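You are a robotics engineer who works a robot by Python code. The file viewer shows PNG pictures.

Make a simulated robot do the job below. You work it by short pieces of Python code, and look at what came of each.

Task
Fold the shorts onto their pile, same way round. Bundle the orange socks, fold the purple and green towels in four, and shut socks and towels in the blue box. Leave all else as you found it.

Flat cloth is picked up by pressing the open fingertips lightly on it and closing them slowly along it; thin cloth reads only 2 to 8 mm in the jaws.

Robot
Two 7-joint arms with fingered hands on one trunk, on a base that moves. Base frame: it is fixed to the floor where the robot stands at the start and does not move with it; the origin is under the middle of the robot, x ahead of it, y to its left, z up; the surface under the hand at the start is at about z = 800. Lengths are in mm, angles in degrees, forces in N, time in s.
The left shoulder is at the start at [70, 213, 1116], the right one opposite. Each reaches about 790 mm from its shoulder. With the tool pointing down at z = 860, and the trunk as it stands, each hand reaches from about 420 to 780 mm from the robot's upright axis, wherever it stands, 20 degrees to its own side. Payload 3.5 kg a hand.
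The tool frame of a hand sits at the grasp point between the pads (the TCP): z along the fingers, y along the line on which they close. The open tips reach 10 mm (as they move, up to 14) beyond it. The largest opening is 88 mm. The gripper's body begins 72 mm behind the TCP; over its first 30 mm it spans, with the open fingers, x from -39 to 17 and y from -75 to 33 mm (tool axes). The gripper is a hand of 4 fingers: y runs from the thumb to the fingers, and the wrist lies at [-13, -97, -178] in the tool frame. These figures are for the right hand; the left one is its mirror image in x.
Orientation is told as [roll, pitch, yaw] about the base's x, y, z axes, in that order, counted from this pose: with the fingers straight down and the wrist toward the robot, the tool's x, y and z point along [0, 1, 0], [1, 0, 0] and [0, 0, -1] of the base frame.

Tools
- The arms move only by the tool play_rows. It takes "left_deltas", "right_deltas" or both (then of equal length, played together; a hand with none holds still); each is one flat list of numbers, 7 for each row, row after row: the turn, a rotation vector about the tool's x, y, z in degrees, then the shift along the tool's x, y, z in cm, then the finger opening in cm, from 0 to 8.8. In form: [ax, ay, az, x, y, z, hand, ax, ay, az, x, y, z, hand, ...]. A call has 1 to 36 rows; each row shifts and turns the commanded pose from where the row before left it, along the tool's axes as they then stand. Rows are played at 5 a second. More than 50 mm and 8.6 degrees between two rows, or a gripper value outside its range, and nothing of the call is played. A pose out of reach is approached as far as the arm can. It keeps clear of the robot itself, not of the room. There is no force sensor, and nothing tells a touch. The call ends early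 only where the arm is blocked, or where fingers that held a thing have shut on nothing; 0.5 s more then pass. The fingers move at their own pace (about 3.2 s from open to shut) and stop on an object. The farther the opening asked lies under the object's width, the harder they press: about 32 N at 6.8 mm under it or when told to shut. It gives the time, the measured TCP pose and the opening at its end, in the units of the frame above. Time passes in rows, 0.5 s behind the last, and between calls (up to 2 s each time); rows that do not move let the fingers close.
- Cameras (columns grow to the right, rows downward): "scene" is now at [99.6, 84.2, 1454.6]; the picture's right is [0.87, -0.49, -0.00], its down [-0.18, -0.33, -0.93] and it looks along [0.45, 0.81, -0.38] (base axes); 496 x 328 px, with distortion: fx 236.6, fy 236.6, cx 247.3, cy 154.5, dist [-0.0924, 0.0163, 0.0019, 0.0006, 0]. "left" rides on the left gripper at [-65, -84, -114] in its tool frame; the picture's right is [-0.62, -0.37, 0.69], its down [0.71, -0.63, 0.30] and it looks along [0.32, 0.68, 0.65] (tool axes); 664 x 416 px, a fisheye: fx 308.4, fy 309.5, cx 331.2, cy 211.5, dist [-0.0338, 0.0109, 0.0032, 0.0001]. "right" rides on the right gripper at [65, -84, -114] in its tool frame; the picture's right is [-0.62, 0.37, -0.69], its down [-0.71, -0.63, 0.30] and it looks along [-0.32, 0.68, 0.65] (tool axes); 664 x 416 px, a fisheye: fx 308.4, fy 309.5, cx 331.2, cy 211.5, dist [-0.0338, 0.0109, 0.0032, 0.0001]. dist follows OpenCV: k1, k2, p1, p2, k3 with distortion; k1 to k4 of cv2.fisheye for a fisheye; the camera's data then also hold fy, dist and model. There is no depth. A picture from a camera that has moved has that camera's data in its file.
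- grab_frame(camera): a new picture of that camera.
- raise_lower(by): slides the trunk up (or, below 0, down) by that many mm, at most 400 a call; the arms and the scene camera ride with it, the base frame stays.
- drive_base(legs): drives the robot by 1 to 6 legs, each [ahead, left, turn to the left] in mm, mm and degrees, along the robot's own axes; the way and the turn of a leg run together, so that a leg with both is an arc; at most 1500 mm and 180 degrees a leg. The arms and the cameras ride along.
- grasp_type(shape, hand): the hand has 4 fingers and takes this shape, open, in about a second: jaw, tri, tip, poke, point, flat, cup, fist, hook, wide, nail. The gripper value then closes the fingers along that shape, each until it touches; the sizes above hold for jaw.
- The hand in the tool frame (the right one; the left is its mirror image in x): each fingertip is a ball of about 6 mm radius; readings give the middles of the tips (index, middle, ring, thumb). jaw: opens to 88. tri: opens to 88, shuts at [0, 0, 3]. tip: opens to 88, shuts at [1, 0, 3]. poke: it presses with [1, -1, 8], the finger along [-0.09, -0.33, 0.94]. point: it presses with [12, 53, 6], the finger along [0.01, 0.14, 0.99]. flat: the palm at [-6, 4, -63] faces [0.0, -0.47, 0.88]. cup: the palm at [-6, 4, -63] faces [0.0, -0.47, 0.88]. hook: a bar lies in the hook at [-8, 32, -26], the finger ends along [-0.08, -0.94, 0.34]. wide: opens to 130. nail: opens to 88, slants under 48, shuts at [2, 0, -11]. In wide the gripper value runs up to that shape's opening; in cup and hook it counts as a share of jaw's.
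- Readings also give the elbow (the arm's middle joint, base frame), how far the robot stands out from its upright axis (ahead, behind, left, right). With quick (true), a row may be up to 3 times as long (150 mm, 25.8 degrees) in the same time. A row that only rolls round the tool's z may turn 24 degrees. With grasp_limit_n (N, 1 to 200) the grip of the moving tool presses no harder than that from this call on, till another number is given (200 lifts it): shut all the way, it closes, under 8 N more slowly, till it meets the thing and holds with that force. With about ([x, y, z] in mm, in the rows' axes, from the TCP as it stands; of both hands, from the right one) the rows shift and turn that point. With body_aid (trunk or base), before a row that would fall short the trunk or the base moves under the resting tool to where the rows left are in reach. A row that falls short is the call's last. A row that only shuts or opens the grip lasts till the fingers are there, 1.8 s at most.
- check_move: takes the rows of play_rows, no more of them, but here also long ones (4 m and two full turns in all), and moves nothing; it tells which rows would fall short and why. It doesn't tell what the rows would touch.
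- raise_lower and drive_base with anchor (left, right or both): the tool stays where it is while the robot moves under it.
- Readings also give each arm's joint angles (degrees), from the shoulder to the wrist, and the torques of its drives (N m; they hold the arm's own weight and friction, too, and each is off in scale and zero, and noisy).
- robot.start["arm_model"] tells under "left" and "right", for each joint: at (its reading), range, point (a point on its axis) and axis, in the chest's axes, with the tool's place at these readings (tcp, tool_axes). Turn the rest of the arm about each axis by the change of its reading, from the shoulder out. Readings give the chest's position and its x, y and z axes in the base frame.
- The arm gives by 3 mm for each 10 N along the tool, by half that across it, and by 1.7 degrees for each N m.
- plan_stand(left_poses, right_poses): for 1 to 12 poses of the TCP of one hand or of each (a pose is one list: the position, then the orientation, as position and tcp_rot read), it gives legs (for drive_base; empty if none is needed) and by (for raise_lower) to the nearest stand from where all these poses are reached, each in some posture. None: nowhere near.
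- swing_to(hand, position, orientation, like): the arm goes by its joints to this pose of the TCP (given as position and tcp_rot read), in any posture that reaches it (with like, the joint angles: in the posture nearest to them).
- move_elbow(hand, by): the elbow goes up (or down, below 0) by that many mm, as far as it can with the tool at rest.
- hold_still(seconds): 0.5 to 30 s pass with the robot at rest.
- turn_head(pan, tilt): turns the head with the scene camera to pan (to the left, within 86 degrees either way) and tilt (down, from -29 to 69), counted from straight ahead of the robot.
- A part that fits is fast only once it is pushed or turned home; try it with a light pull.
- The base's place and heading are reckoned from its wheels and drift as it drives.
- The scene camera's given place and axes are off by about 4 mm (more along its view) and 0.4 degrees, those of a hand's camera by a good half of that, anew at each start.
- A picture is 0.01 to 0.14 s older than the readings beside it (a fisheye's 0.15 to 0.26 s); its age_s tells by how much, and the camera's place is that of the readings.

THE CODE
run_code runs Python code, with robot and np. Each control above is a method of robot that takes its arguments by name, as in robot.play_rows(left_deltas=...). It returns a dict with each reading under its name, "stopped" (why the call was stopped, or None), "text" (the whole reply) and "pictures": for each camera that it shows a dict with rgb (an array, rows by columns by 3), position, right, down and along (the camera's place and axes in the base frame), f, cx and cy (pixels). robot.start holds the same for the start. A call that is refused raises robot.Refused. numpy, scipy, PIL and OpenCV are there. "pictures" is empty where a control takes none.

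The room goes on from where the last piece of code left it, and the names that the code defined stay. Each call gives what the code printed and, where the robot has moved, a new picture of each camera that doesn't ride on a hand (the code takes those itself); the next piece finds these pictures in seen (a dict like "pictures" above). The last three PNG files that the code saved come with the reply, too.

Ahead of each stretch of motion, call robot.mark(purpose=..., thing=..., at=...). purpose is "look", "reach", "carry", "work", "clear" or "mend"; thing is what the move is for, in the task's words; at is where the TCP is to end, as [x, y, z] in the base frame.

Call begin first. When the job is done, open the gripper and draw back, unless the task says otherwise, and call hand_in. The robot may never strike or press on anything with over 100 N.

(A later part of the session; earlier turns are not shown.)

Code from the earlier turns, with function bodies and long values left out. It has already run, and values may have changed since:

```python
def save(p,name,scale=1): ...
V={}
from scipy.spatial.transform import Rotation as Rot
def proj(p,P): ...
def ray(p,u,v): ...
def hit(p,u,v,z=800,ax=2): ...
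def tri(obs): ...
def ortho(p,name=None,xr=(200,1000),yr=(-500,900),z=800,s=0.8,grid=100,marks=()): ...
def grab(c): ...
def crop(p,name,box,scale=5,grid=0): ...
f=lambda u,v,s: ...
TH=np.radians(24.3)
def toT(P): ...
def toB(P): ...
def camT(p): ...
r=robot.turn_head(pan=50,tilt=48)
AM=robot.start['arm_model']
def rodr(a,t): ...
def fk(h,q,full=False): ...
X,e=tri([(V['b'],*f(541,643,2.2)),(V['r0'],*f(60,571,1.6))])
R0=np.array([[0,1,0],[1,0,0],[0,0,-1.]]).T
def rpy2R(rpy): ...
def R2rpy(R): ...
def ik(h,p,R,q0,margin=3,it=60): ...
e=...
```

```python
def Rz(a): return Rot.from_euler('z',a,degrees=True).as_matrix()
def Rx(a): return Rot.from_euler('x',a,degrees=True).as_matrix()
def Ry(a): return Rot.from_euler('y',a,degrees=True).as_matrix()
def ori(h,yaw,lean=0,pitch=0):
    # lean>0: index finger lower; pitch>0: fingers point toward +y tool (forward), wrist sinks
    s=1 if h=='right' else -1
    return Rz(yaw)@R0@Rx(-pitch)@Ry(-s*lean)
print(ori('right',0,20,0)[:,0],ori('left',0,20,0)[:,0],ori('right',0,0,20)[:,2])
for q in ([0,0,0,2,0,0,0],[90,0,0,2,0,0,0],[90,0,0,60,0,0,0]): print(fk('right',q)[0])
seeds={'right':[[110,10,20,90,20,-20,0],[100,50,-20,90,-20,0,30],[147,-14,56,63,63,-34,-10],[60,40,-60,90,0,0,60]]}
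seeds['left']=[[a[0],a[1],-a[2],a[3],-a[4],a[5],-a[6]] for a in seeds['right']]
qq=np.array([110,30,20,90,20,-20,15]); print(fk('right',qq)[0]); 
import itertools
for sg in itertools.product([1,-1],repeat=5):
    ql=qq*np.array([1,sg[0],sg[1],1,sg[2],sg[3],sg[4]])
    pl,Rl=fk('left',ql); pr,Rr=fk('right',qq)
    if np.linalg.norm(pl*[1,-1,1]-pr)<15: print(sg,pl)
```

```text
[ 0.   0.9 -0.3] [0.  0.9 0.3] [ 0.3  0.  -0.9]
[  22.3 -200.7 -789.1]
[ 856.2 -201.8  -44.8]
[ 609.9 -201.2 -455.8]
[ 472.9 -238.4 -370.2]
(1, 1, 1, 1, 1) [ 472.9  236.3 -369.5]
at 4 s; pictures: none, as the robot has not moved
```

```python
import time
LIM=np.array(AM['right']['range'])
def margin(q): return float(np.min(np.minimum(q-LIM[:,0],LIM[:,1]-q)))
def ikopt(h,p,R,q0,n=12):
    q,e=ik(h,p,R,q0)
    if e>1: return q,e
    for k in range(n):
        pp,RR,pts,axs=fk(h,q,True); J=np.vstack([np.cross(axs,pp-pts).T,200*axs.T]); N=np.linalg.svd(J)[2][-1]
        g=1/np.maximum(q-LIM[:,0],2)**3-1/np.maximum(LIM[:,1]-q,2)**3
        s=np.sign(N@g); q2,e2=ik(h,p,R,q+s*N*6)
        c=lambda q:np.sum(1/np.maximum(q-LIM[:,0],1)**2+1/np.maximum(LIM[:,1]-q,1)**2)
        if e2<1 and c(q2)<c(q): q,e=q2,e2
        else: break
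    return q,e
def toChest(st,P,R):
    # st=(u,v,heading,chest z) in table frame
    Rb=Rz(st[2]); return Rb.T@(np.array(P,float)-[st[0],st[1],st[3]]),Rb.T@R
def best(h,st,P,R,q0=None):
    p,Rc=toChest(st,P,R); out=None
    for s in ([q0] if q0 is not None else [[120,20,20,80,20,-20,0],[120,20,50,80,50,0,-30],[110,40,-10,80,-20,0,60]]):
        q,e=ikopt(h,p,Rc,s)
        m=margin(q) if e<1 else -e
        if out is None or m>out[0]: out=(m,q)
        if m>20: break
    return out
t=time.time()
for st in [(170,0,0,1116),(200,0,0,1116),(200,0,0,1050),(190,-60,10,1080),(190,60,-10,1080)]:
    print(st)
    for h,nm,P in [('left','nearS',(500,280,812)),('left','nearE',(500,-300,830)),('right','farS',(915,160,812)),('right','farE',(915,-182,830)),('right','nearS',(500,280,812)),('right','nearE',(500,-300,830)),('left','farS',(915,160,812)),('left','farE',(915,-182,830))]:
        res=[]
        sg=1 if h=='right' else -1
        opts=[(y,l,0) for y in (0,30,60,90) for l in (0,20)] if nm[-1]=='S' else [(y,l,pt) for y in (0,30,60,90) for l,pt in ((0,0),(20,25))]
        for y,l,pt in opts:
            m,q=best(h,st,P,ori(h,sg*y,l,pt)); res.append(f'{y}/{l}:{m:.0f}')
        print('  ',h,nm,' '.join(res))
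    print(time.time()-t)
```

```text
(170, 0, 0, 1116)
   left nearS 0/0:-21 0/20:-32 30/0:5 30/20:-28 60/0:15 60/20:4 90/0:25 90/20:15
   left nearE 0/0:-101 0/20:-109 30/0:-34 30/20:-54 60/0:-30 60/20:5 90/0:-24 90/20:17
   right farS 0/0:-95 0/20:-130 30/0:-124 30/20:-98 60/0:-102 60/20:-104 90/0:-131 90/20:-98
   right farE 0/0:15 0/20:32 30/0:-17 30/20:49 60/0:-48 60/20:24 90/0:-90 90/20:-60
   right nearS 0/0:-47 0/20:-90 30/0:-19 30/20:-51 60/0:-7 60/20:-16 90/0:-2 90/20:3
   right nearE 0/0:-22 0/20:-41 30/0:5 30/20:-12 60/0:16 60/20:15 90/0:26 90/20:32
   left farS 0/0:-4 0/20:-13 30/0:-20 30/20:20 60/0:-51 60/20:-9 90/0:-87 90/20:-46
   left farE 0/0:-98 0/20:-99 30/0:-118 30/20:-58 60/0:-116 60/20:-50 90/0:-136 90/20:-92
1.85030198097229
(200, 0, 0, 1116)
   left nearS 0/0:-39 0/20:-53 30/0:-8 30/20:-45 60/0:11 60/20:-12 90/0:21 90/20:10
   left nearE 0/0:-64 0/20:-115 30/0:-73 30/20:-61 60/0:-34 60/20:-1 90/0:-26 90/20:17
   right farS 0/0:-87 0/20:-99 30/0:-78 30/20:-82 60/0:-87 60/20:-70 90/0:-113 90/20:-75
   right farE 0/0:31 0/20:37 30/0:31 30/20:54 60/0:-26 60/20:47 90/0:-66 90/20:-36
   right nearS 0/0:-49 0/20:-92 30/0:-18 30/20:-53 60/0:-24 60/20:-17 90/0:-2 90/20:-3
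   right nearE 0/0:-40 0/20:-57 30/0:-8 30/20:-20 60/0:11 60/20:12 90/0:20 90/20:28
   left farS 0/0:28 0/20:11 30/0:27 30/20:34 60/0:-28 60/20:36 90/0:-68 90/20:-20
   left farE 0/0:-82 0/20:-83 30/0:-81 30/20:-38 60/0:-90 60/20:-26 90/0:-118 90/20:-67
3.7112531661987305
(200, 0, 0, 1050)
   left nearS 0/0:-60 0/20:-77 30/0:-27 30/20:-69 60/0:5 60/20:-33 90/0:16 90/20:5
   left nearE 0/0:-112 0/20:-121 30/0:-71 30/20:-62 60/0:-48 60/20:3 90/0:-20 90/20:15
   right farS 0/0:-69 0/20:-94 30/0:-61 30/20:-69 60/0:-79 60/20:-61 90/0:-105 90/20:-68
   right farE 0/0:31 0/20:39 30/0:35 30/20:57 60/0:-19 60/20:56 90/0:-61 90/20:-25
   right nearS 0/0:-101 0/20:-149 30/0:-58 30/20:-106 60/0:-30 60/20:-60 90/0:-3 90/20:-25
   right nearE 0/0:-56 0/20:-99 30/0:-23 30/20:-53 60/0:7 60/20:4 90/0:17 90/20:22
   left farS 0/0:30 0/20:15 30/0:33 30/20:34 60/0:-20 60/20:38 90/0:-59 90/20:-11
   left farE 0/0:-80 0/20:-82 30/0:-98 30/20:-27 60/0:-76 60/20:-13 90/0:-110 90/20:-54
5.676212310791016
(190, -60, 10, 1080)
   left nearS 0/0:-3 0/20:-25 30/0:11 30/20:-11 60/0:23 60/20:10 90/0:33 90/20:23
   left nearE 0/0:-100 0/20:-103 30/0:-60 30/20:-47 60/0:-36 60/20:7 90/0:-20 90/20:18
   right farS 0/0:-102 0/20:-112 30/0:-77 30/20:-113 60/0:-74 60/20:-67 90/0:-104 90/20:-66
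   right farE 0/0:39 0/20:35 30/0:46 30/20:61 60/0:21 60/20:65 90/0:-38 90/20:-2
   right nearS 0/0:-101 0/20:-149 30/0:-67 30/20:-104 60/0:-28 60/20:-33 90/0:-3 90/20:-22
   right nearE 0/0:-84 0/20:-109 30/0:-51 30/20:-64 60/0:-16 60/20:-19 90/0:8 90/20:13
   left farS 0/0:-13 0/20:-15 30/0:-32 30/20:-3 60/0:-61 60/20:-21 90/0:-106 90/20:-57
   left farE 0/0:-136 0/20:-90 30/0:-95 30/20:-49 60/0:-100 60/20:-40 90/0:-155 90/20:-89
7.535918235778809
(190, 60, -10, 1080)
   left nearS 0/0:-84 0/20:-81 30/0:-52 30/20:-92 60/0:-18 60/20:-57 90/0:7 90/20:-19
   left nearE 0/0:-110 0/20:-125 30/0:-74 30/20:-66 60/0:-54 60/20:-5 90/0:-25 90/20:15
   right farS 0/0:-94 0/20:-114 30/0:-91 30/20:-86 60/0:-101 60/20:-77 90/0:-144 90/20:-89
   right farE 0/0:-12 0/20:29 30/0:-32 30/20:42 60/0:-62 60/20:-11 90/0:-100 90/20:-76
   right nearS 0/0:-90 0/20:-140 30/0:-47 30/20:-45 60/0:-19 60/20:-12 90/0:3 90/20:-2
   right nearE 0/0:3 0/20:-44 30/0:13 30/20:3 60/0:25 60/20:22 90/0:32 90/20:33
   left farS 0/0:38 0/20:22 30/0:44 30/20:41 60/0:14 60/20:47 90/0:-41 90/20:31
   left farE 0/0:-142 0/20:-83 30/0:-94 30/20:-33 60/0:-80 60/20:-20 90/0:-115 90/20:-55
9.309160232543945
at 4 s; pictures: none, as the robot has not moved
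```

```python
from scipy.interpolate import PchipInterpolator
from scipy.spatial.transform import Slerp
RTB=Rz(np.degrees(TH))
S={}; CMD={}
def upd(r):
    S.clear(); S.update({k:v for k,v in r.items() if k!='pictures'}); return r
def meas(h): return toT(S[h+'_position']),RTB.T@rpy2R(S[h+'_tcp_rot'])
def sync(hs=('left','right')):
    for h in hs:
        p,R=meas(h); CMD[h]=[p,R,CMD[h][2] if h in CMD else 88.]
def stand():
    x,y,a=S['robot x, y, heading']; p=toT([x,y,0]); return (p[0],p[1],a-np.degrees(TH),S['chest position'][2])
def rep(hs=('left','right')):
    print('t',S['time'],'stopped',S['stopped'],'stand',np.round(stand(),1))
    for h in hs:
        p,R=meas(h); print(' ',h,p,'dev',p-CMD[h][0],'ang %.1f'%np.degrees(Rot.from_matrix(R@CMD[h][1].T).magnitude()),'grip',S[h+'_grip_width'],'q',np.round(S[h+'_joint angles']).astype(int).tolist())
def gT(c):
    r=robot.grab_frame(camera=c); return camT(r['pictures'][c])
def mark(purpose,thing,at): robot.mark(purpose=purpose,thing=thing,at=[round(float(a),1) for a in toB(at)])
def path(h,wps,start=None,smooth=True):
    """wps: list of (n_rows,pos,R,grip); None keeps the value. Returns per-row poses."""
    p,R,g=start or CMD[h]; ts=[0];Ps=[np.array(p,float)];Rs=[R];G=[]
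    for n,pp,RR,gg in wps:
        ts.append(ts[-1]+n); Ps.append(Ps[-1] if pp is None else np.array(pp,float)); Rs.append(Rs[-1] if RR is None else RR)
        g=g if gg is None else gg; G+= [g]*n
    T=np.arange(1,ts[-1]+1); Ps=np.array(Ps)
    if smooth:
        tt=[-1]+ts+[ts[-1]+1]; PP=np.vstack([Ps[:1],Ps,Ps[-1:]]); P=PchipInterpolator(tt,PP)(T)
    else: P=np.stack([np.interp(T,ts,Ps[:,i]) for i in range(3)],1)
    RR=Slerp(ts,Rot.from_matrix(np.array(Rs)))(T).as_matrix()
    return [(P[i],RR[i],G[i]) for i in range(len(T))]
def rows(h,poses,start=None):
    p,R,g=start or CMD[h]; out=[]
    for P,RR,G in poses:
        rv=Rot.from_matrix(R.T@RR).as_rotvec(degrees=True); d=R.T@(P-p)
        out.append([*rv,*(d/10),G/10]); p,R=P,RR
    return np.array(out)
def prep(L,R):
    D={}
    n=max(len(L or []),len(R or []))
    for h,ps in(('left',L),('right',R)):
        if ps: D[h]=ps+[ps[-1]]*(n-len(ps))
    return D,n
def check(L=None,R=None):
    D,n=prep(L,R); kw={}
    for h in D:
        a=rows(h,D[h]); print(h,'n',n,'max step %.0f mm %.1f deg'%(np.linalg.norm(a[:,3:6],axis=1).max()*10,np.linalg.norm(a[:,:3],axis=1).max()))
        kw[h+'_deltas']=[float(x) for x in a[:36].ravel()]
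    r=robot.check_move(**kw); t=r['text']; i=t.find('time:'); print(t[:i] if i>0 else t[:900]); return r
def play(L=None,R=None,quiet=False,**k):
    D,n=prep(L,R)
    for h in D:
        a=rows(h,D[h])
        if not k.get('quick'): assert np.linalg.norm(a[:,3:6],axis=1).max()<5 and np.linalg.norm(a[:,:3],axis=1).max()<8.6,(h,np.linalg.norm(a[:,3:6],axis=1).max(),np.linalg.norm(a[:,:3],axis=1).max())
    for i in range(0,n,36):
        kw={h+'_deltas':[float(x) for x in rows(h,D[h][i:i+36]).ravel()] for h in D}
        r=upd(robot.play_rows(**kw,**k))
        for h in D: CMD[h]=list(D[h][min(n,i+36)-1])
        bad=r['stopped'] or any(np.linalg.norm(meas(h)[0]-CMD[h][0])>20 for h in D)
        if bad:
            print('!!',r['text'][:600]); rep(); sync(list(D)); raise RuntimeError('stopped')
    if not quiet: rep(list(D))
    return r
def leg_to(u,v,hd):
    s=stand(); th=hd-s[2]; d=Rz(s[2]+th/2).T@np.array([u-s[0],v-s[1],0]); k=np.sinc(np.radians(th)/2/np.pi)
    return [float(d[0]/k),float(d[1]/k),float(th)]
def drive(u,v,hd=0,**k):
    off={h:CMD[h][0]-meas(h)[0] for h in CMD}
    r=upd(robot.drive_base(legs=[leg_to(u,v,hd)],**k)); sync()
    for h in off: CMD[h][0]=CMD[h][0]+off[h]
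    rep(); return r
upd(robot.grab_frame(camera='scene')); sync(); rep()
for st,items in [((200,130,0,1116),[('left',(915,160,812),(0,0,0)),('left',(915,160,812),(-20,0,0)),('left',(915,160,812),(-20,10,0)),('right',(490,275,812),(90,0,0)),('right',(490,275,812),(70,0,0))]),
                 ((190,200,0,1116),[('left',(915,160,812),(0,0,0)),('left',(915,160,812),(-20,10,0)),('right',(490,275,812),(90,0,0)),('right',(490,275,812),(70,0,0))]),
                 ((200,100,0,1090),[('left',(915,160,812),(0,0,0)),('left',(915,160,812),(-20,10,0)),('right',(490,275,812),(90,0,0)),('right',(490,275,812),(90,10,0))]),
                 ((200,130,-10,1116),[('left',(915,160,812),(0,0,0)),('left',(915,160,812),(-20,10,0)),('right',(490,275,812),(90,0,0)),('right',(490,275,812),(90,10,0))]),
                 ((200,-280,0,1116),[('left',(915,-182,825),(0,0,0)),('left',(915,-182,825),(0,-30,0)),('left',(915,-182,825),(0,30,0)),('left',(915,-182,825),(0,30,15)),('right',(490,-300,825),(90,0,0)),('right',(490,-300,825),(90,0,30))])]:
    print(st)
    for h,P,o in items:
        m,q=best(h,st,P,ori(h,*o)); print('  ',h,P,o,round(m),q.round())
```

```text
Traceback (most recent call last):
  File "code10", line 73, in <module>
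    upd(robot.grab_frame(camera='scene')); sync(); rep()
                                           ~~~~^^
  File "code10", line 11, in sync
    p,R=meas(h); CMD[h]=[p,R,CMD[h][2] if h in CMD else 88.]
        ~~~~^^^
  File "code10", line 8, in meas
    def meas(h): return toT(S[h+'_position']),RTB.T@rpy2R(S[h+'_tcp_rot'])
                            ~^^^^^^^^^^^^^^^
KeyError: 'left_position'
at 4 s; pictures: none, as the robot has not moved
```

```python
print(S)
upd(r); sync(); rep()
for st,items in [((200,130,0,1116),[('left',(915,160,812),(0,0,0)),('left',(915,160,812),(-20,0,0)),('left',(915,160,812),(-20,10,0)),('right',(490,275,812),(90,0,0)),('right',(490,275,812),(70,0,0))]),
                 ((190,200,0,1116),[('left',(915,160,812),(0,0,0)),('left',(915,160,812),(-20,10,0)),('right',(490,275,812),(90,0,0)),('right',(490,275,812),(70,0,0))]),
                 ((200,100,0,1090),[('left',(915,160,812),(0,0,0)),('left',(915,160,812),(-20,10,0)),('right',(490,275,812),(90,0,0)),('right',(490,275,812),(90,10,0))]),
                 ((200,130,-10,1116),[('left',(915,160,812),(0,0,0)),('left',(915,160,812),(-20,10,0)),('right',(490,275,812),(90,0,0)),('right',(490,275,812),(90,10,0))]),
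                 ((200,-280,0,1116),[('left',(915,-182,825),(0,0,0)),('left',(915,-182,825),(0,-30,0)),('left',(915,-182,825),(0,30,0)),('left',(915,-182,825),(0,30,15)),('right',(490,-300,825),(90,0,0)),('right',(490,-300,825),(90,0,30))])]:
    print(st)
    for h,P,o in items:
        m,q=best(h,st,P,ori(h,*o)); print('  ',h,P,o,round(m),q.round())
```

```text
{'stopped': None, 'text': 'taken', 'taken': ''}
t 4.5 stopped None stand [  -0.     0.7  -24.4 1115.8]
  left [ 523.9  215.1 1053.5] dev [0. 0. 0.] ang 0.0 grip 87.7 q [151, -6, -74, 122, -65, -13, -26]
  right [ 515.1 -153.8 1154.3] dev [0. 0. 0.] ang 0.0 grip 87.7 q [147, -15, 56, 63, 63, -35, -10]
(200, 130, 0, 1116)
   left (915, 160, 812) (0, 0, 0) 4 [ 85. -19.  -1.  15.  14. -34.   7.]
   left (915, 160, 812) (-20, 0, 0) 10 [ 86. -13.   9.  17.   4. -32. -14.]
   left (915, 160, 812) (-20, 10, 0) 6 [ 87. -17.   8.  18.  15. -29. -22.]
   right (490, 275, 812) (90, 0, 0) 27 [ 87.   4.  77. 111.  42.  16. -81.]
   right (490, 275, 812) (70, 0, 0) 23 [ 88.  -0.  76. 115.  48.  31. -55.]
(190, 200, 0, 1116)
   left (915, 160, 812) (0, 0, 0) -34 [ 80. -20. -39.   5. -19. -34.  54.]
   left (915, 160, 812) (-20, 10, 0) -31 [ 79. -20. -18.   5.  -6. -35.   9.]
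   right (490, 275, 812) (90, 0, 0) 23 [ 92.  16.  70. 121.  35.  14. -84.]
   right (490, 275, 812) (70, 0, 0) 18 [ 90.  14.  73. 126.  43.  32. -61.]
(200, 100, 0, 1090)
   left (915, 160, 812) (0, 0, 0) 12 [ 94. -11.  27.  28.  31. -22. -19.]
   left (915, 160, 812) (-20, 10, 0) 14 [ 94.  -9.  34.  30.  30. -18. -46.]
   right (490, 275, 812) (90, 0, 0) 21 [ 90.  -2.  80. 107.  45.  13. -77.]
   right (490, 275, 812) (90, 10, 0) 19 [ 88.  -4.  82. 111.  51.  26. -78.]
(200, 130, -10, 1116)
   left (915, 160, 812) (0, 0, 0) 29 [ 95.   6.  48.  44.  41.  -0. -30.]
   left (915, 160, 812) (-20, 10, 0) 31 [ 95.   8.  48.  47.  36.  -0. -51.]
   right (490, 275, 812) (90, 0, 0) 18 [ 80.  -5.  84. 102.  49.  13. -91.]
   right (490, 275, 812) (90, 10, 0) 17 [ 79.  -6.  84. 107.  51.  26. -93.]
(200, -280, 0, 1116)
   left (915, -182, 825) (0, 0, 0) 19 [ 94.  -4.  37.  33.  33. -14. -29.]
   left (915, -182, 825) (0, -30, 0) 37 [ 89.  14.  51.  42.  12. -18. -24.]
   left (915, -182, 825) (0, 30, 0) -5 [ 79. -20. -52.   5.  -5. -51.  34.]
   left (915, -182, 825) (0, 30, 15) 20 [ 76.  -3.  93.  34.  33.  58. -91.]
   right (490, -300, 825) (90, 0, 0) 10 [ 79.  40.  87. 134.  51.  12. -95.]
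   right (490, -300, 825) (90, 0, 30) 14 [ 105.   33.   17.  130.  -35.   -5. -118.]
at 4 s; pictures: none, as the robot has not moved
```

```python
mark("reach","shorts",(742,108,1154))
t0=S['time']; print(leg_to(200,130,-10)); r=drive(200,130,-10); print(r['text'][:200], S['stands out'])
upd(robot.turn_head(pan=0,tilt=52))
V['d']=gT('scene'); V['dl']=gT('left'); V['dr']=gT('right')
save(V['d'],'a.png',2.2); save(V['dl'],'b.png',1.6); save(V['dr'],'c.png',1.6)
```

```text
[153.24015822210077, 183.17703961341775, 14.400000000000002]
t 6.8 stopped None stand [ 204.4  126.8  -10.4 1115.7]
  left [ 658.1  460.3 1053.6] dev [0. 0. 0.] ang 0.0 grip 87.7 q [151, -6, -74, 122, -65, -13, -26]
  right [ 738.5  100.3 1154.5] dev [0. 0. 0.] ang 0.0 grip 87.7 q [148, -14, 56, 63, 63, -35, -10]
time: 6.8
left_position: [410.4, 690.3, 1053.6]
left_tcp_rot: [0.3, 0.2, 14.0]
left_grip_width: 87.7
left_shape: jaw
left_fingertips: [[-5.2, 49.3, 2.8], [9.0, 50.4, 3.1], [22.8, 49.8, 0.7], [0.1, -50 [600.0, 260.0, 470.0, 280.0]
at 8 s; pictures: scene, a.png, b.png, c.png
```

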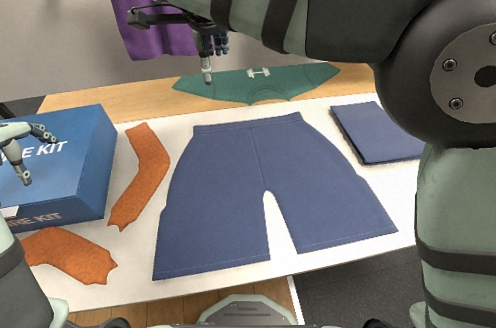

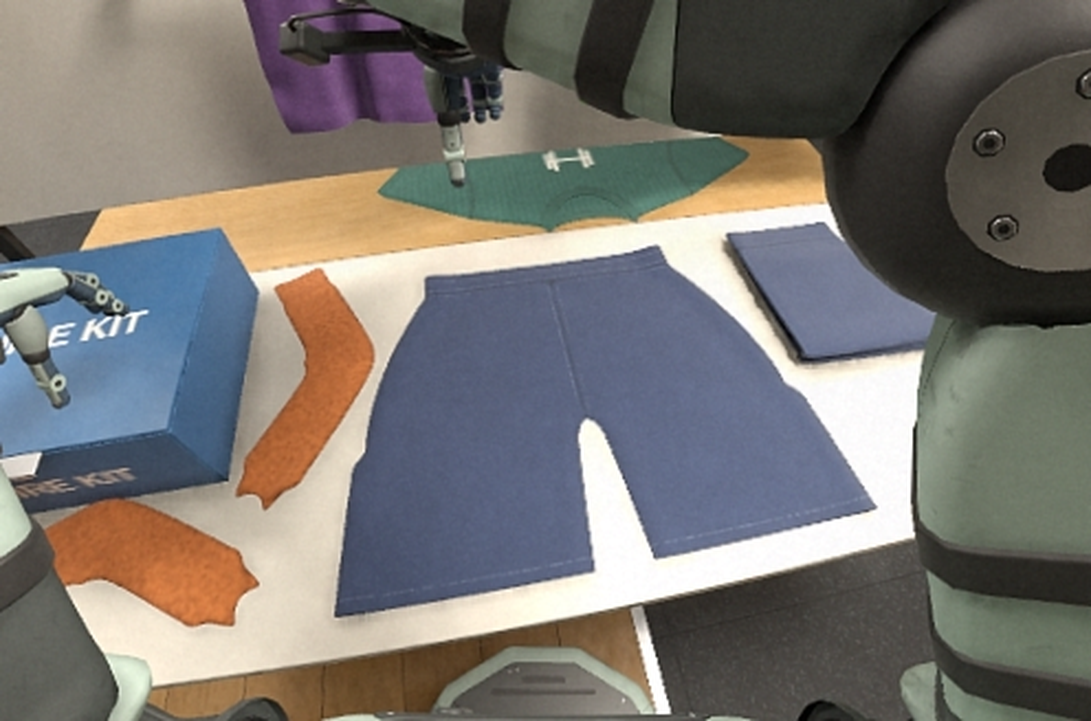

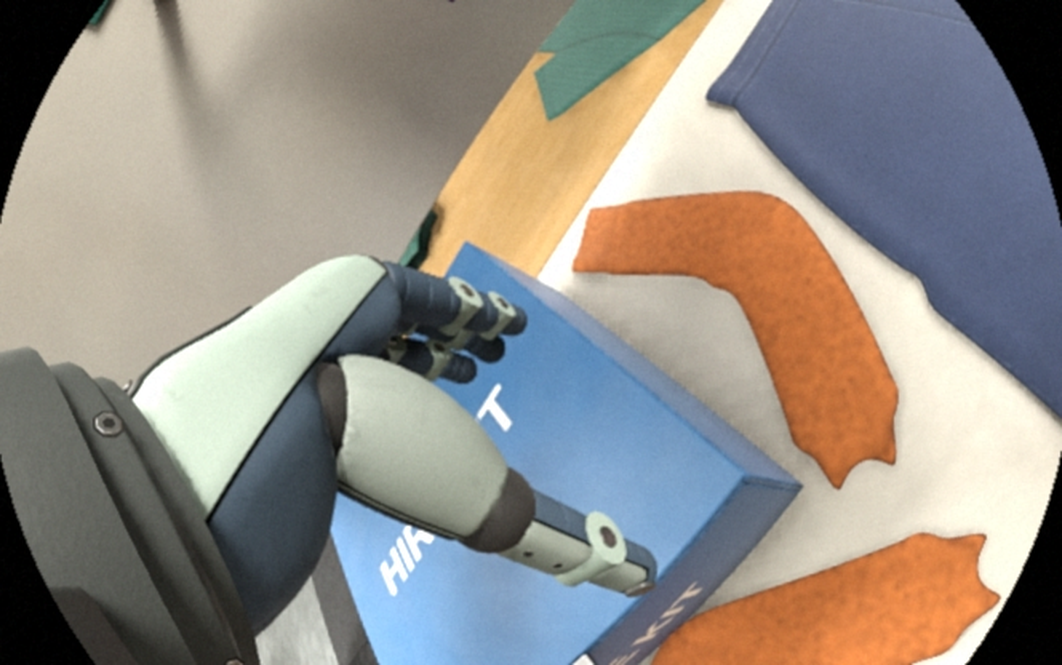

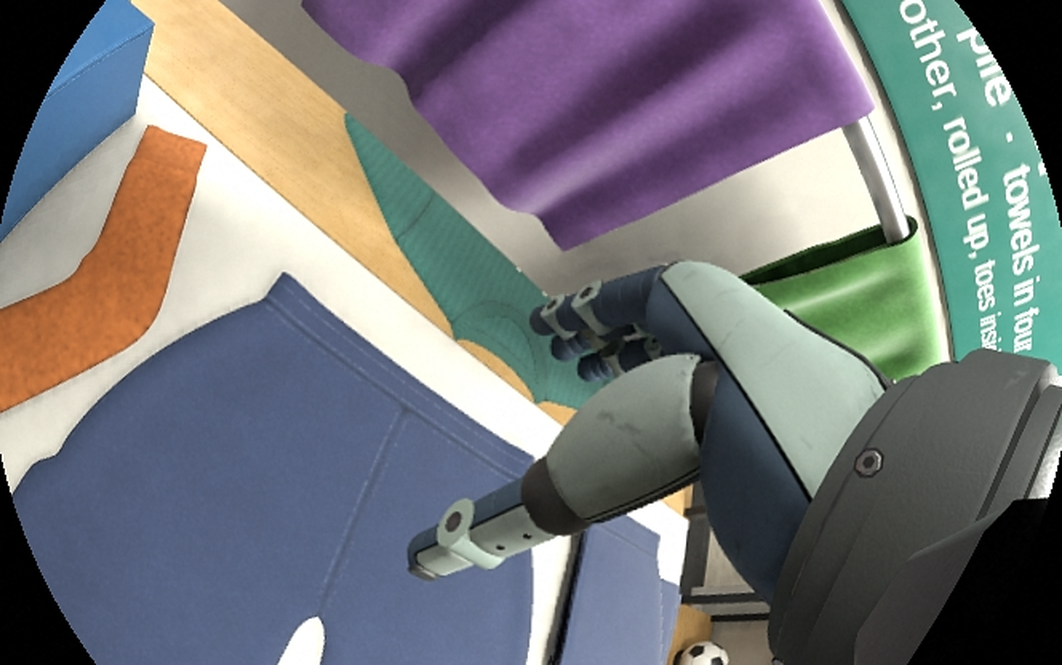

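```python
ortho(V['d'],'a.png',xr=(380,1100),yr=(-650,850),z=804,s=0.8)
ortho(V['dl'],'b.png',xr=(380,1100),yr=(-100,850),z=804,s=1)
ortho(V['dr'],'c.png',xr=(380,1100),yr=(-650,550),z=804,s=1)
D=lambda u,v:(V['d'],*f(u,v,2.2)); DL=lambda u,v:(V['dl'],*f(u,v,1.6)); DR=lambda u,v:(V['dr'],*f(u,v,1.6))
for nm,obs in [('waistL',[D(426,277),DL(706,97),DR(284,271)]),('waistL lr',[DL(706,97),DR(284,271)]),('cuffR',[D(320,268),DL(591,209),DR(207,147)]),('cuffR lr',[DL(591,209),DR(207,147)]),('cuffL lr',[DL(573,270),DR(149,125)]),
  ('box top FR',[D(168,428),DL(745,475)]),('box bot FR',[D(227,480),DL(802,486)]),('box top BR',[D(219,228),DL(466,241),DR(155,22)]),('toe',[D(267,508),DL(894,462)]),('toe2',[D(259,584),DL(985,535)]),('crotch',[D(589,418),DR(316,617)]),
  ('purple BL',[D(290,133),DR(303,5)])]:
    print(nm,*tri(obs))
```

```text
waistL [938.3 186.8 813.7] [6.2, 2.8, 3.6]
waistL lr [935.9 188.5 812.1] [0.6, 0.6]
cuffR [998.5 359.3 808.3] [6.1, 3.5, 7.1]
cuffR lr [1000.3  359.8  801.9] [4.5, 4.5]
cuffL lr [966.2 429.8 805.2] [3.4, 3.4]
box top FR [639.3 448.8 943.9] [3.3, 3.3]
box bot FR [640.5 450.6 809.4] [2.4, 2.4]
box top BR [966.4 457.7 940. ] [5.6, 1.8, 6.7]
toe [596.2 396.3 806.5] [3.3, 3.3]
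toe2 [508.1 394.3 808.3] [2.2, 2.2]
crotch [652.9 -12.1 801. ] [4.4, 4.4]
purple BL [ 878.8  278.3 1117.7] [4.7, 4.7]
at 8 s; pictures: a.png, b.png, c.png
```

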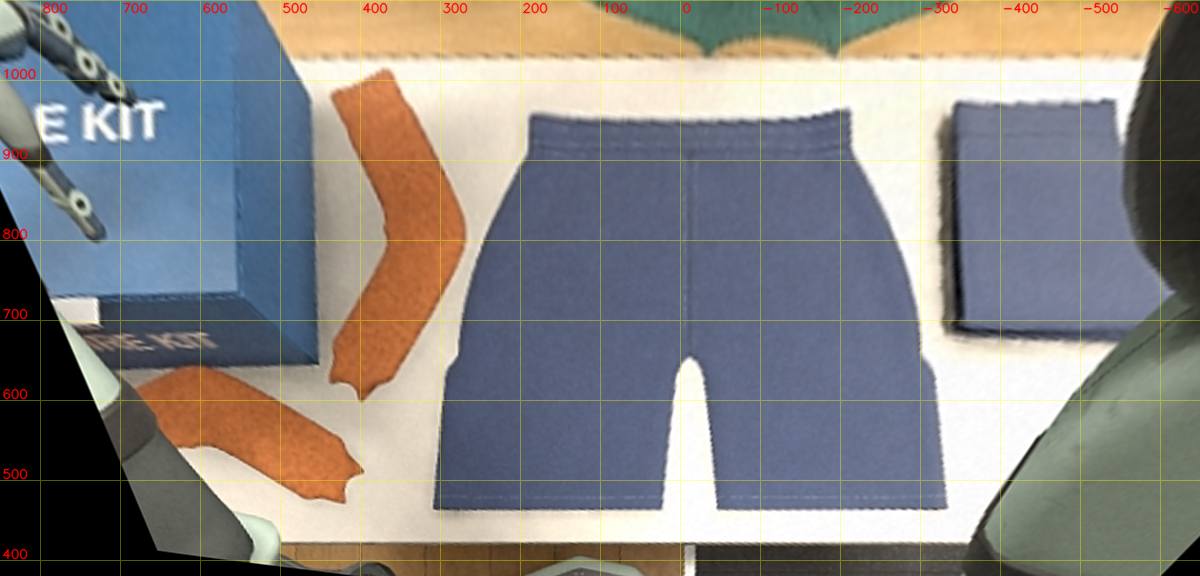

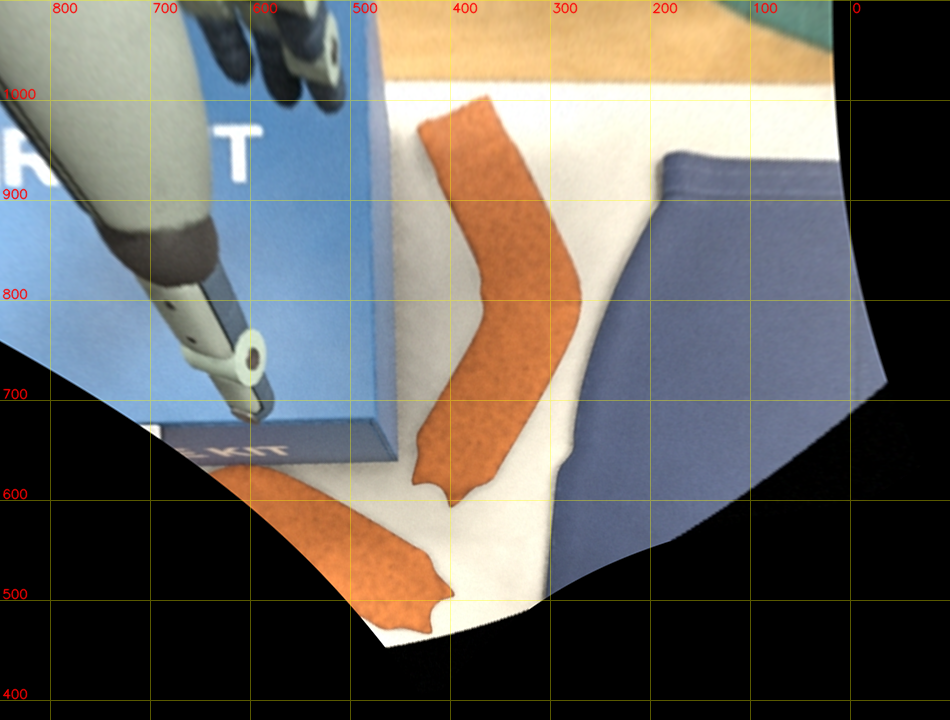

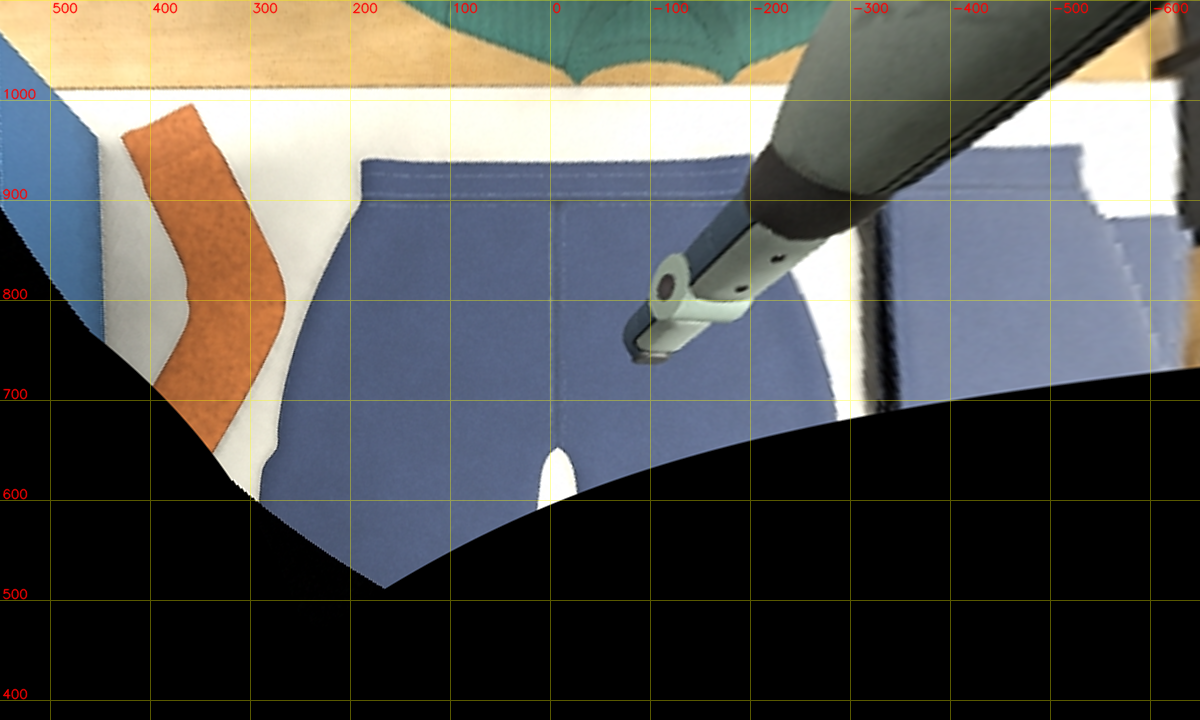

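```python
L=path('left',[(7,(770,300,1000),ori('left',-8),50),(8,(900,162,850),ori('left',-5),50)])
Rr=path('right',[(8,(580,170,1000),ori('right',43),50),(7,(482,265,850),ori('right',88),50)])
r=check(L,Rr); print(r.keys())
```

```text
left n 15 max step 40 mm 0.4 deg
right n 15 max step 38 mm 6.6 deg
every row is in reach
left fingertips at the last pose, as now bent (base frame): [[801.0, 529.0, 849.0], [797.0, 543.0, 848.0], [793.0, 556.0, 851.0], [706.0, 501.0, 850.0]]
right fingertips at the last pose, as now bent (base frame): [[306.0, 482.0, 849.0], [318.0, 489.0, 848.0], [331.0, 494.0, 851.0], [348.0, 393.0, 849.0]]
dict_keys(['stopped', 'text', 'every row is in reach', 'left fingertips at the last pose, as now bent (base frame)', 'right fingertips at the last pose, as now bent (base frame)', 'pictures'])
at 8 s; pictures: scene
```

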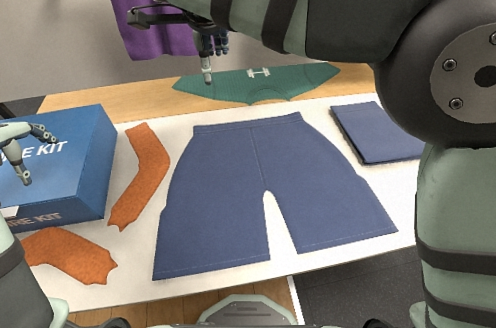

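```python
mark("reach","shorts",(900,162,850))
play(L,Rr)
def shots(tag,xr=(380,1100),yr=(-650,550),z=804,hands=('left','right')):
    V[tag]=gT('scene'); save(V[tag],'a.png',2.2)
    for h,n in zip(('left','right'),('b.png','c.png')):
        V[tag+h[0]]=gT(h)
        if h in hands: save(V[tag+h[0]],n,1.5)
shots('e')
for h in('left','right'): print(S[h+'_fingertips'],S[h+'_joint torques'],toT(S[h+'_elbow']))
```

```text
t 12.6 stopped None stand [ 204.4  126.7  -10.4 1116. ]
  left [899.7 162.8 851.1] dev [-0.3  0.8  1.1] ang 0.4 grip 50.8 q [115, -13, -11, 69, -5, -9, 20]
  right [480.7 264.6 850.4] dev [-1.3 -0.4  0.4] ang 0.1 grip 50.9 q [116, -14, 61, 112, 15, 5, -63]
[[-4.2, 30.2, 4.0], [8.9, 31.0, 2.4], [22.8, 31.6, -0.4], [0.3, -31.5, 3.4]] [20.54, 0.84, -2.1, -3.08, 0.29, 0.51, 0.01] [ 567.1  211.3 1210. ]
[[4.8, 30.6, 4.7], [-9.4, 31.4, 3.2], [-23.4, 31.5, -0.5], [0.0, -31.0, 2.7]] [11.79, 1.67, 5.54, -2.06, -0.83, 0.02, 0.06] [ 502.6  -48.1 1227.8]
at 13 s; pictures: scene, a.png, b.png, c.png
```

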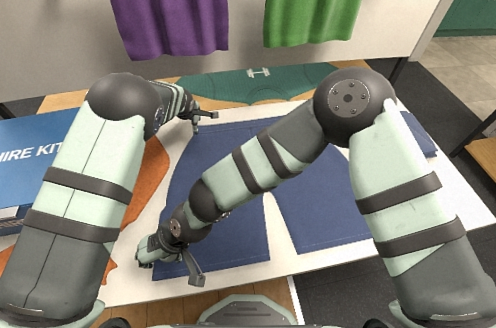

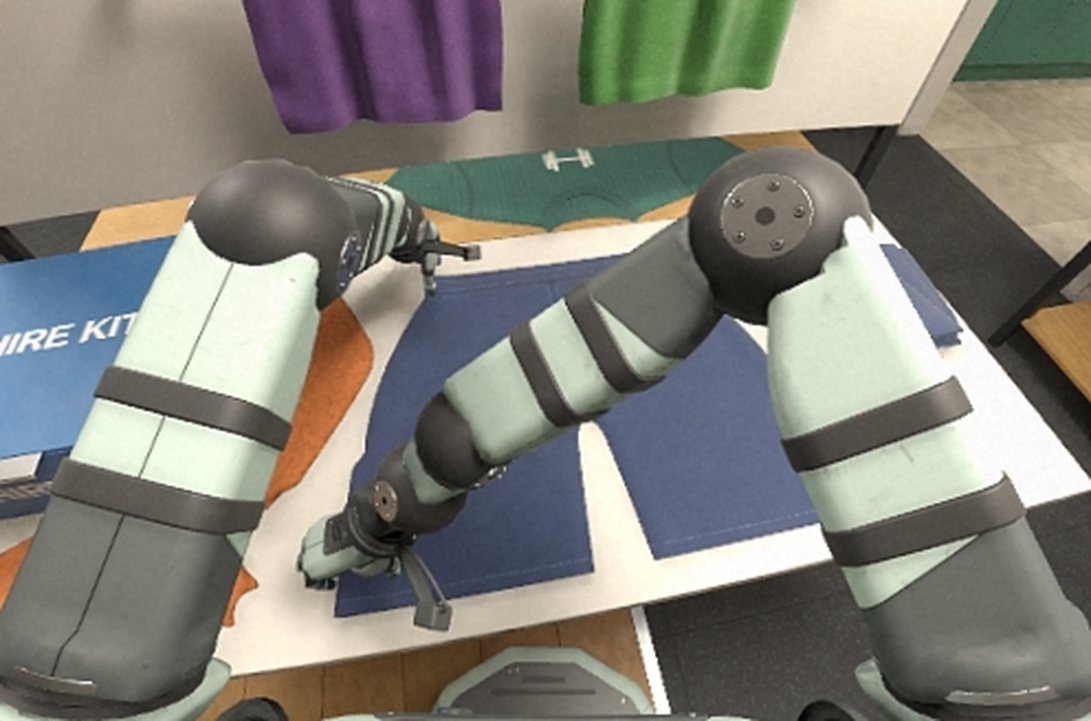

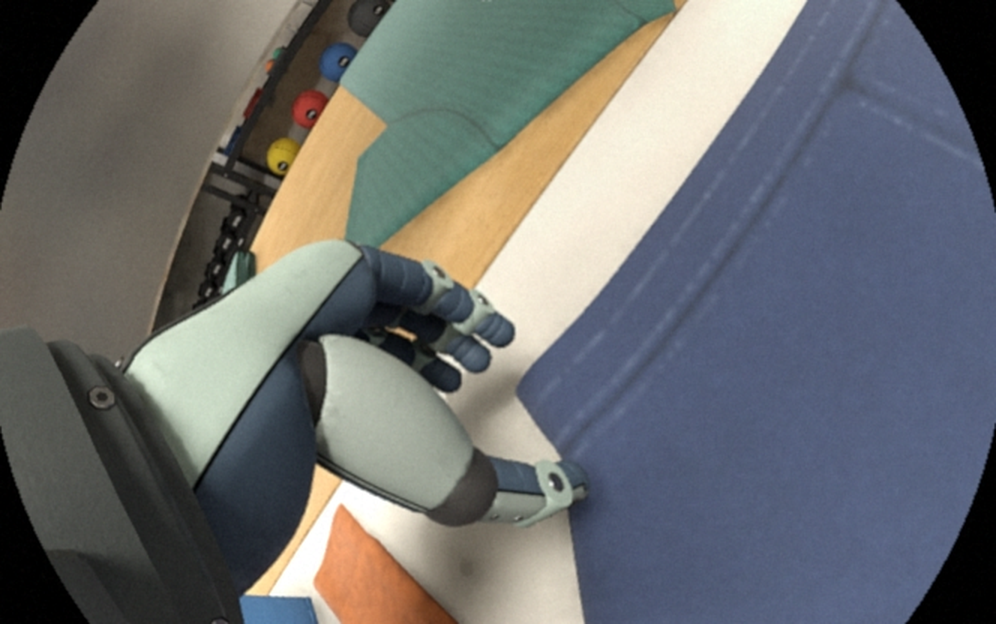

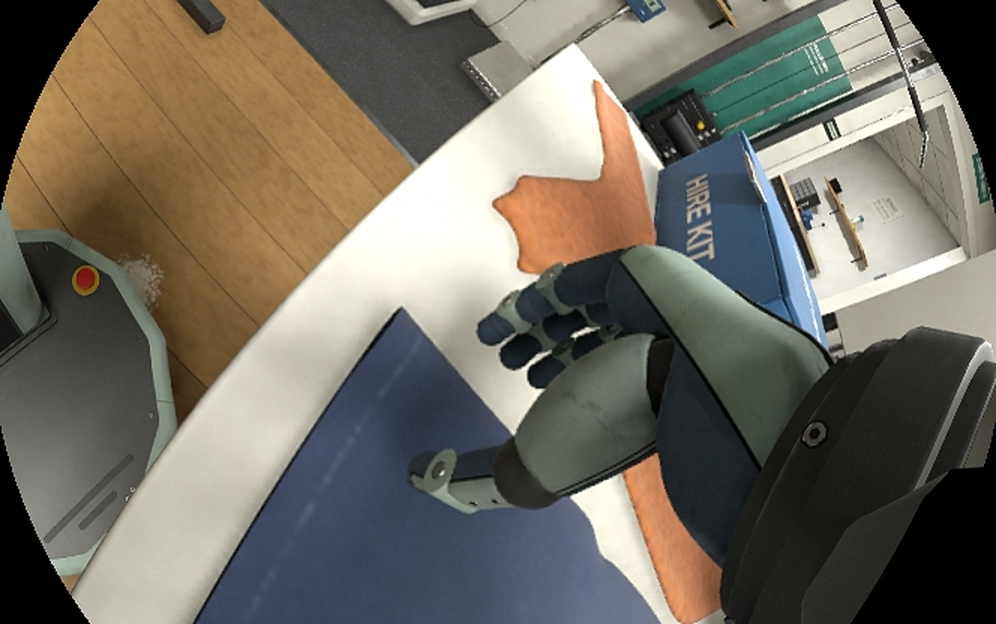

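```python
P=lambda t,u,v,s=None:(V[t],*f(u,v,s or (1.5 if t[-1] in 'lr' and len(t)>1 else 2.2)))
print('waist',tri([P('el',517,387),DL(706,97),DR(284,271)]))
print('band',tri([P('el',556,453),DL(736,108),DR(266,298)]))
print('seam',tri([P('el',848,82),DR(405,410)]))
print('hem',tri([P('er',401,307),P('e',335,616)]), tri([P('er',401,307),(camT(V['l0']),*f(782,628,1.6))]))
print('toe',tri([P('er',493,203),DL(997,599)]),tri([P('er',523,271),DL(985,535)]))
print('table corner',tri([P('er',573,44),(camT(V['s0']),110+120/6,150+538/6)]))
def tips(h):
    p,R=meas(h); return [p+R@np.array(t) for t in S[h+'_fingertips']]
ortho(V['el'],'a.png',xr=(800,1050),yr=(0,300),z=810,s=3,grid=50,marks=tips('left'))
ortho(V['er'],'b.png',xr=(400,650),yr=(150,450),z=810,s=3,grid=50,marks=tips('right'))
print(proj(V['el'],tips('left'))*1.5,proj(V['er'],tips('right'))*1.5)
```

```text
waist (array([942.4, 185.3, 804.7]), [2.7, 1.5, 3.8])
band (array([903.4, 186.4, 800.9]), [1.6, 1.7, 0.2])
seam (array([877.2,   8.1, 842.6]), [0.4, 0.4])
hem (array([459. , 305.7, 806.8]), [5.6, 5.6]) (array([459.3, 312.2, 796.5]), [3.6, 3.6])
toe (array([464.3, 421.4, 796.6]), [2.2, 2.2]) (array([503.7, 396. , 799.4]), [1.4, 1.4])
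table corner (array([417.5, 836.4, 796.4]), [6.2, 6.2])
[[501.4 336.7]
 [476.7 358. ]
 [450.  379.2]
 [566.9 479.1]] [[488.6 334.1]
 [515.1 357.5]
 [543.4 379.2]
 [425.8 477.2]]
at 13 s; pictures: a.png, b.png
```

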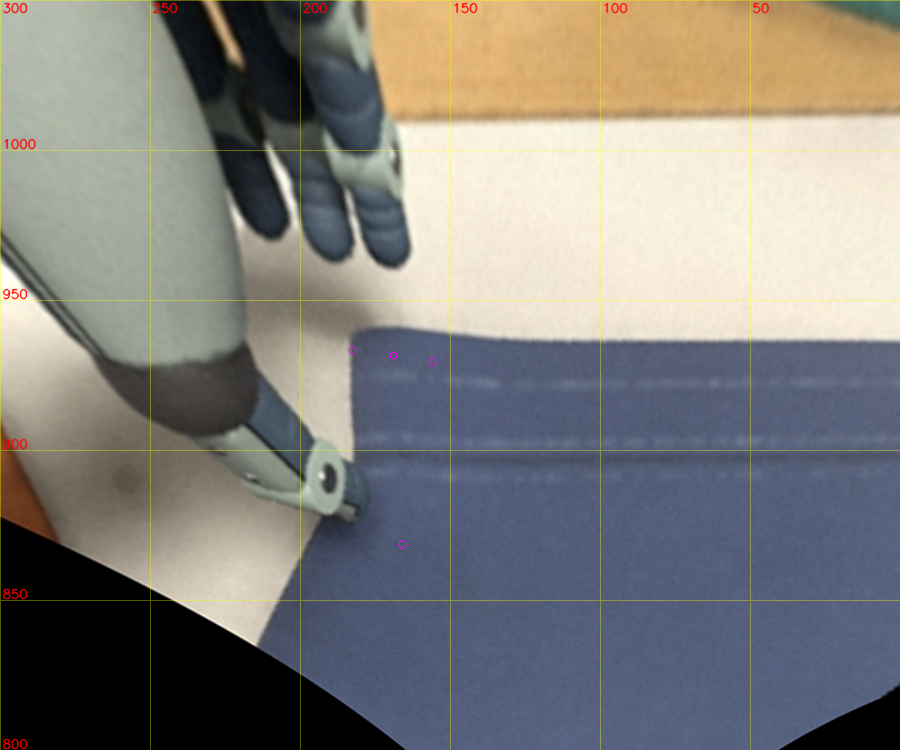

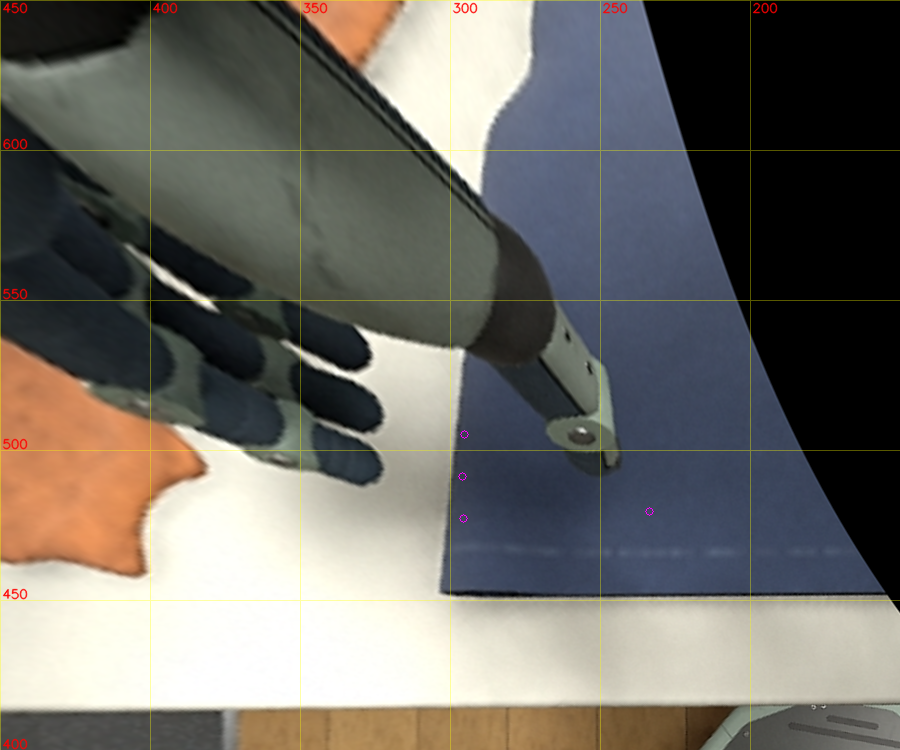

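```python
mark("reach","shorts",(900,160,809))
play(path('left',[(3,(900,160,816),None,None),(3,(900,160,809),None,None)]),path('right',[(3,(480,263,816),None,None),(3,(480,263,809),None,None)]))
for h in('left','right'): print(S[h+'_fingertips'],S[h+'_joint torques'])
shots('e2')
```

```text
t 14.1 stopped None stand [ 204.4  126.7  -10.4 1115.9]
  left [900.  160.1 812. ] dev [0.  0.1 3. ] ang 0.5 grip 50.8 q [108, -13, -11, 66, -3, -6, 20]
  right [478.6 262.9 810.3] dev [-1.4 -0.1  1.3] ang 0.2 grip 51.1 q [108, -14, 58, 110, 16, 10, -69]
[[-4.2, 30.2, 4.0], [8.9, 31.0, 2.4], [22.8, 31.6, -0.4], [0.3, -32.6, 3.6]] [18.2, 0.21, -1.97, -1.91, 0.44, 0.04, -0.04]
[[4.8, 30.6, 4.7], [-9.4, 31.4, 3.2], [-23.4, 31.5, -0.5], [-0.5, -32.4, 3.1]] [11.96, 0.34, 5.78, -1.65, -0.84, -0.13, 0.11]
at 14 s; pictures: scene, a.png, b.png, c.png
```

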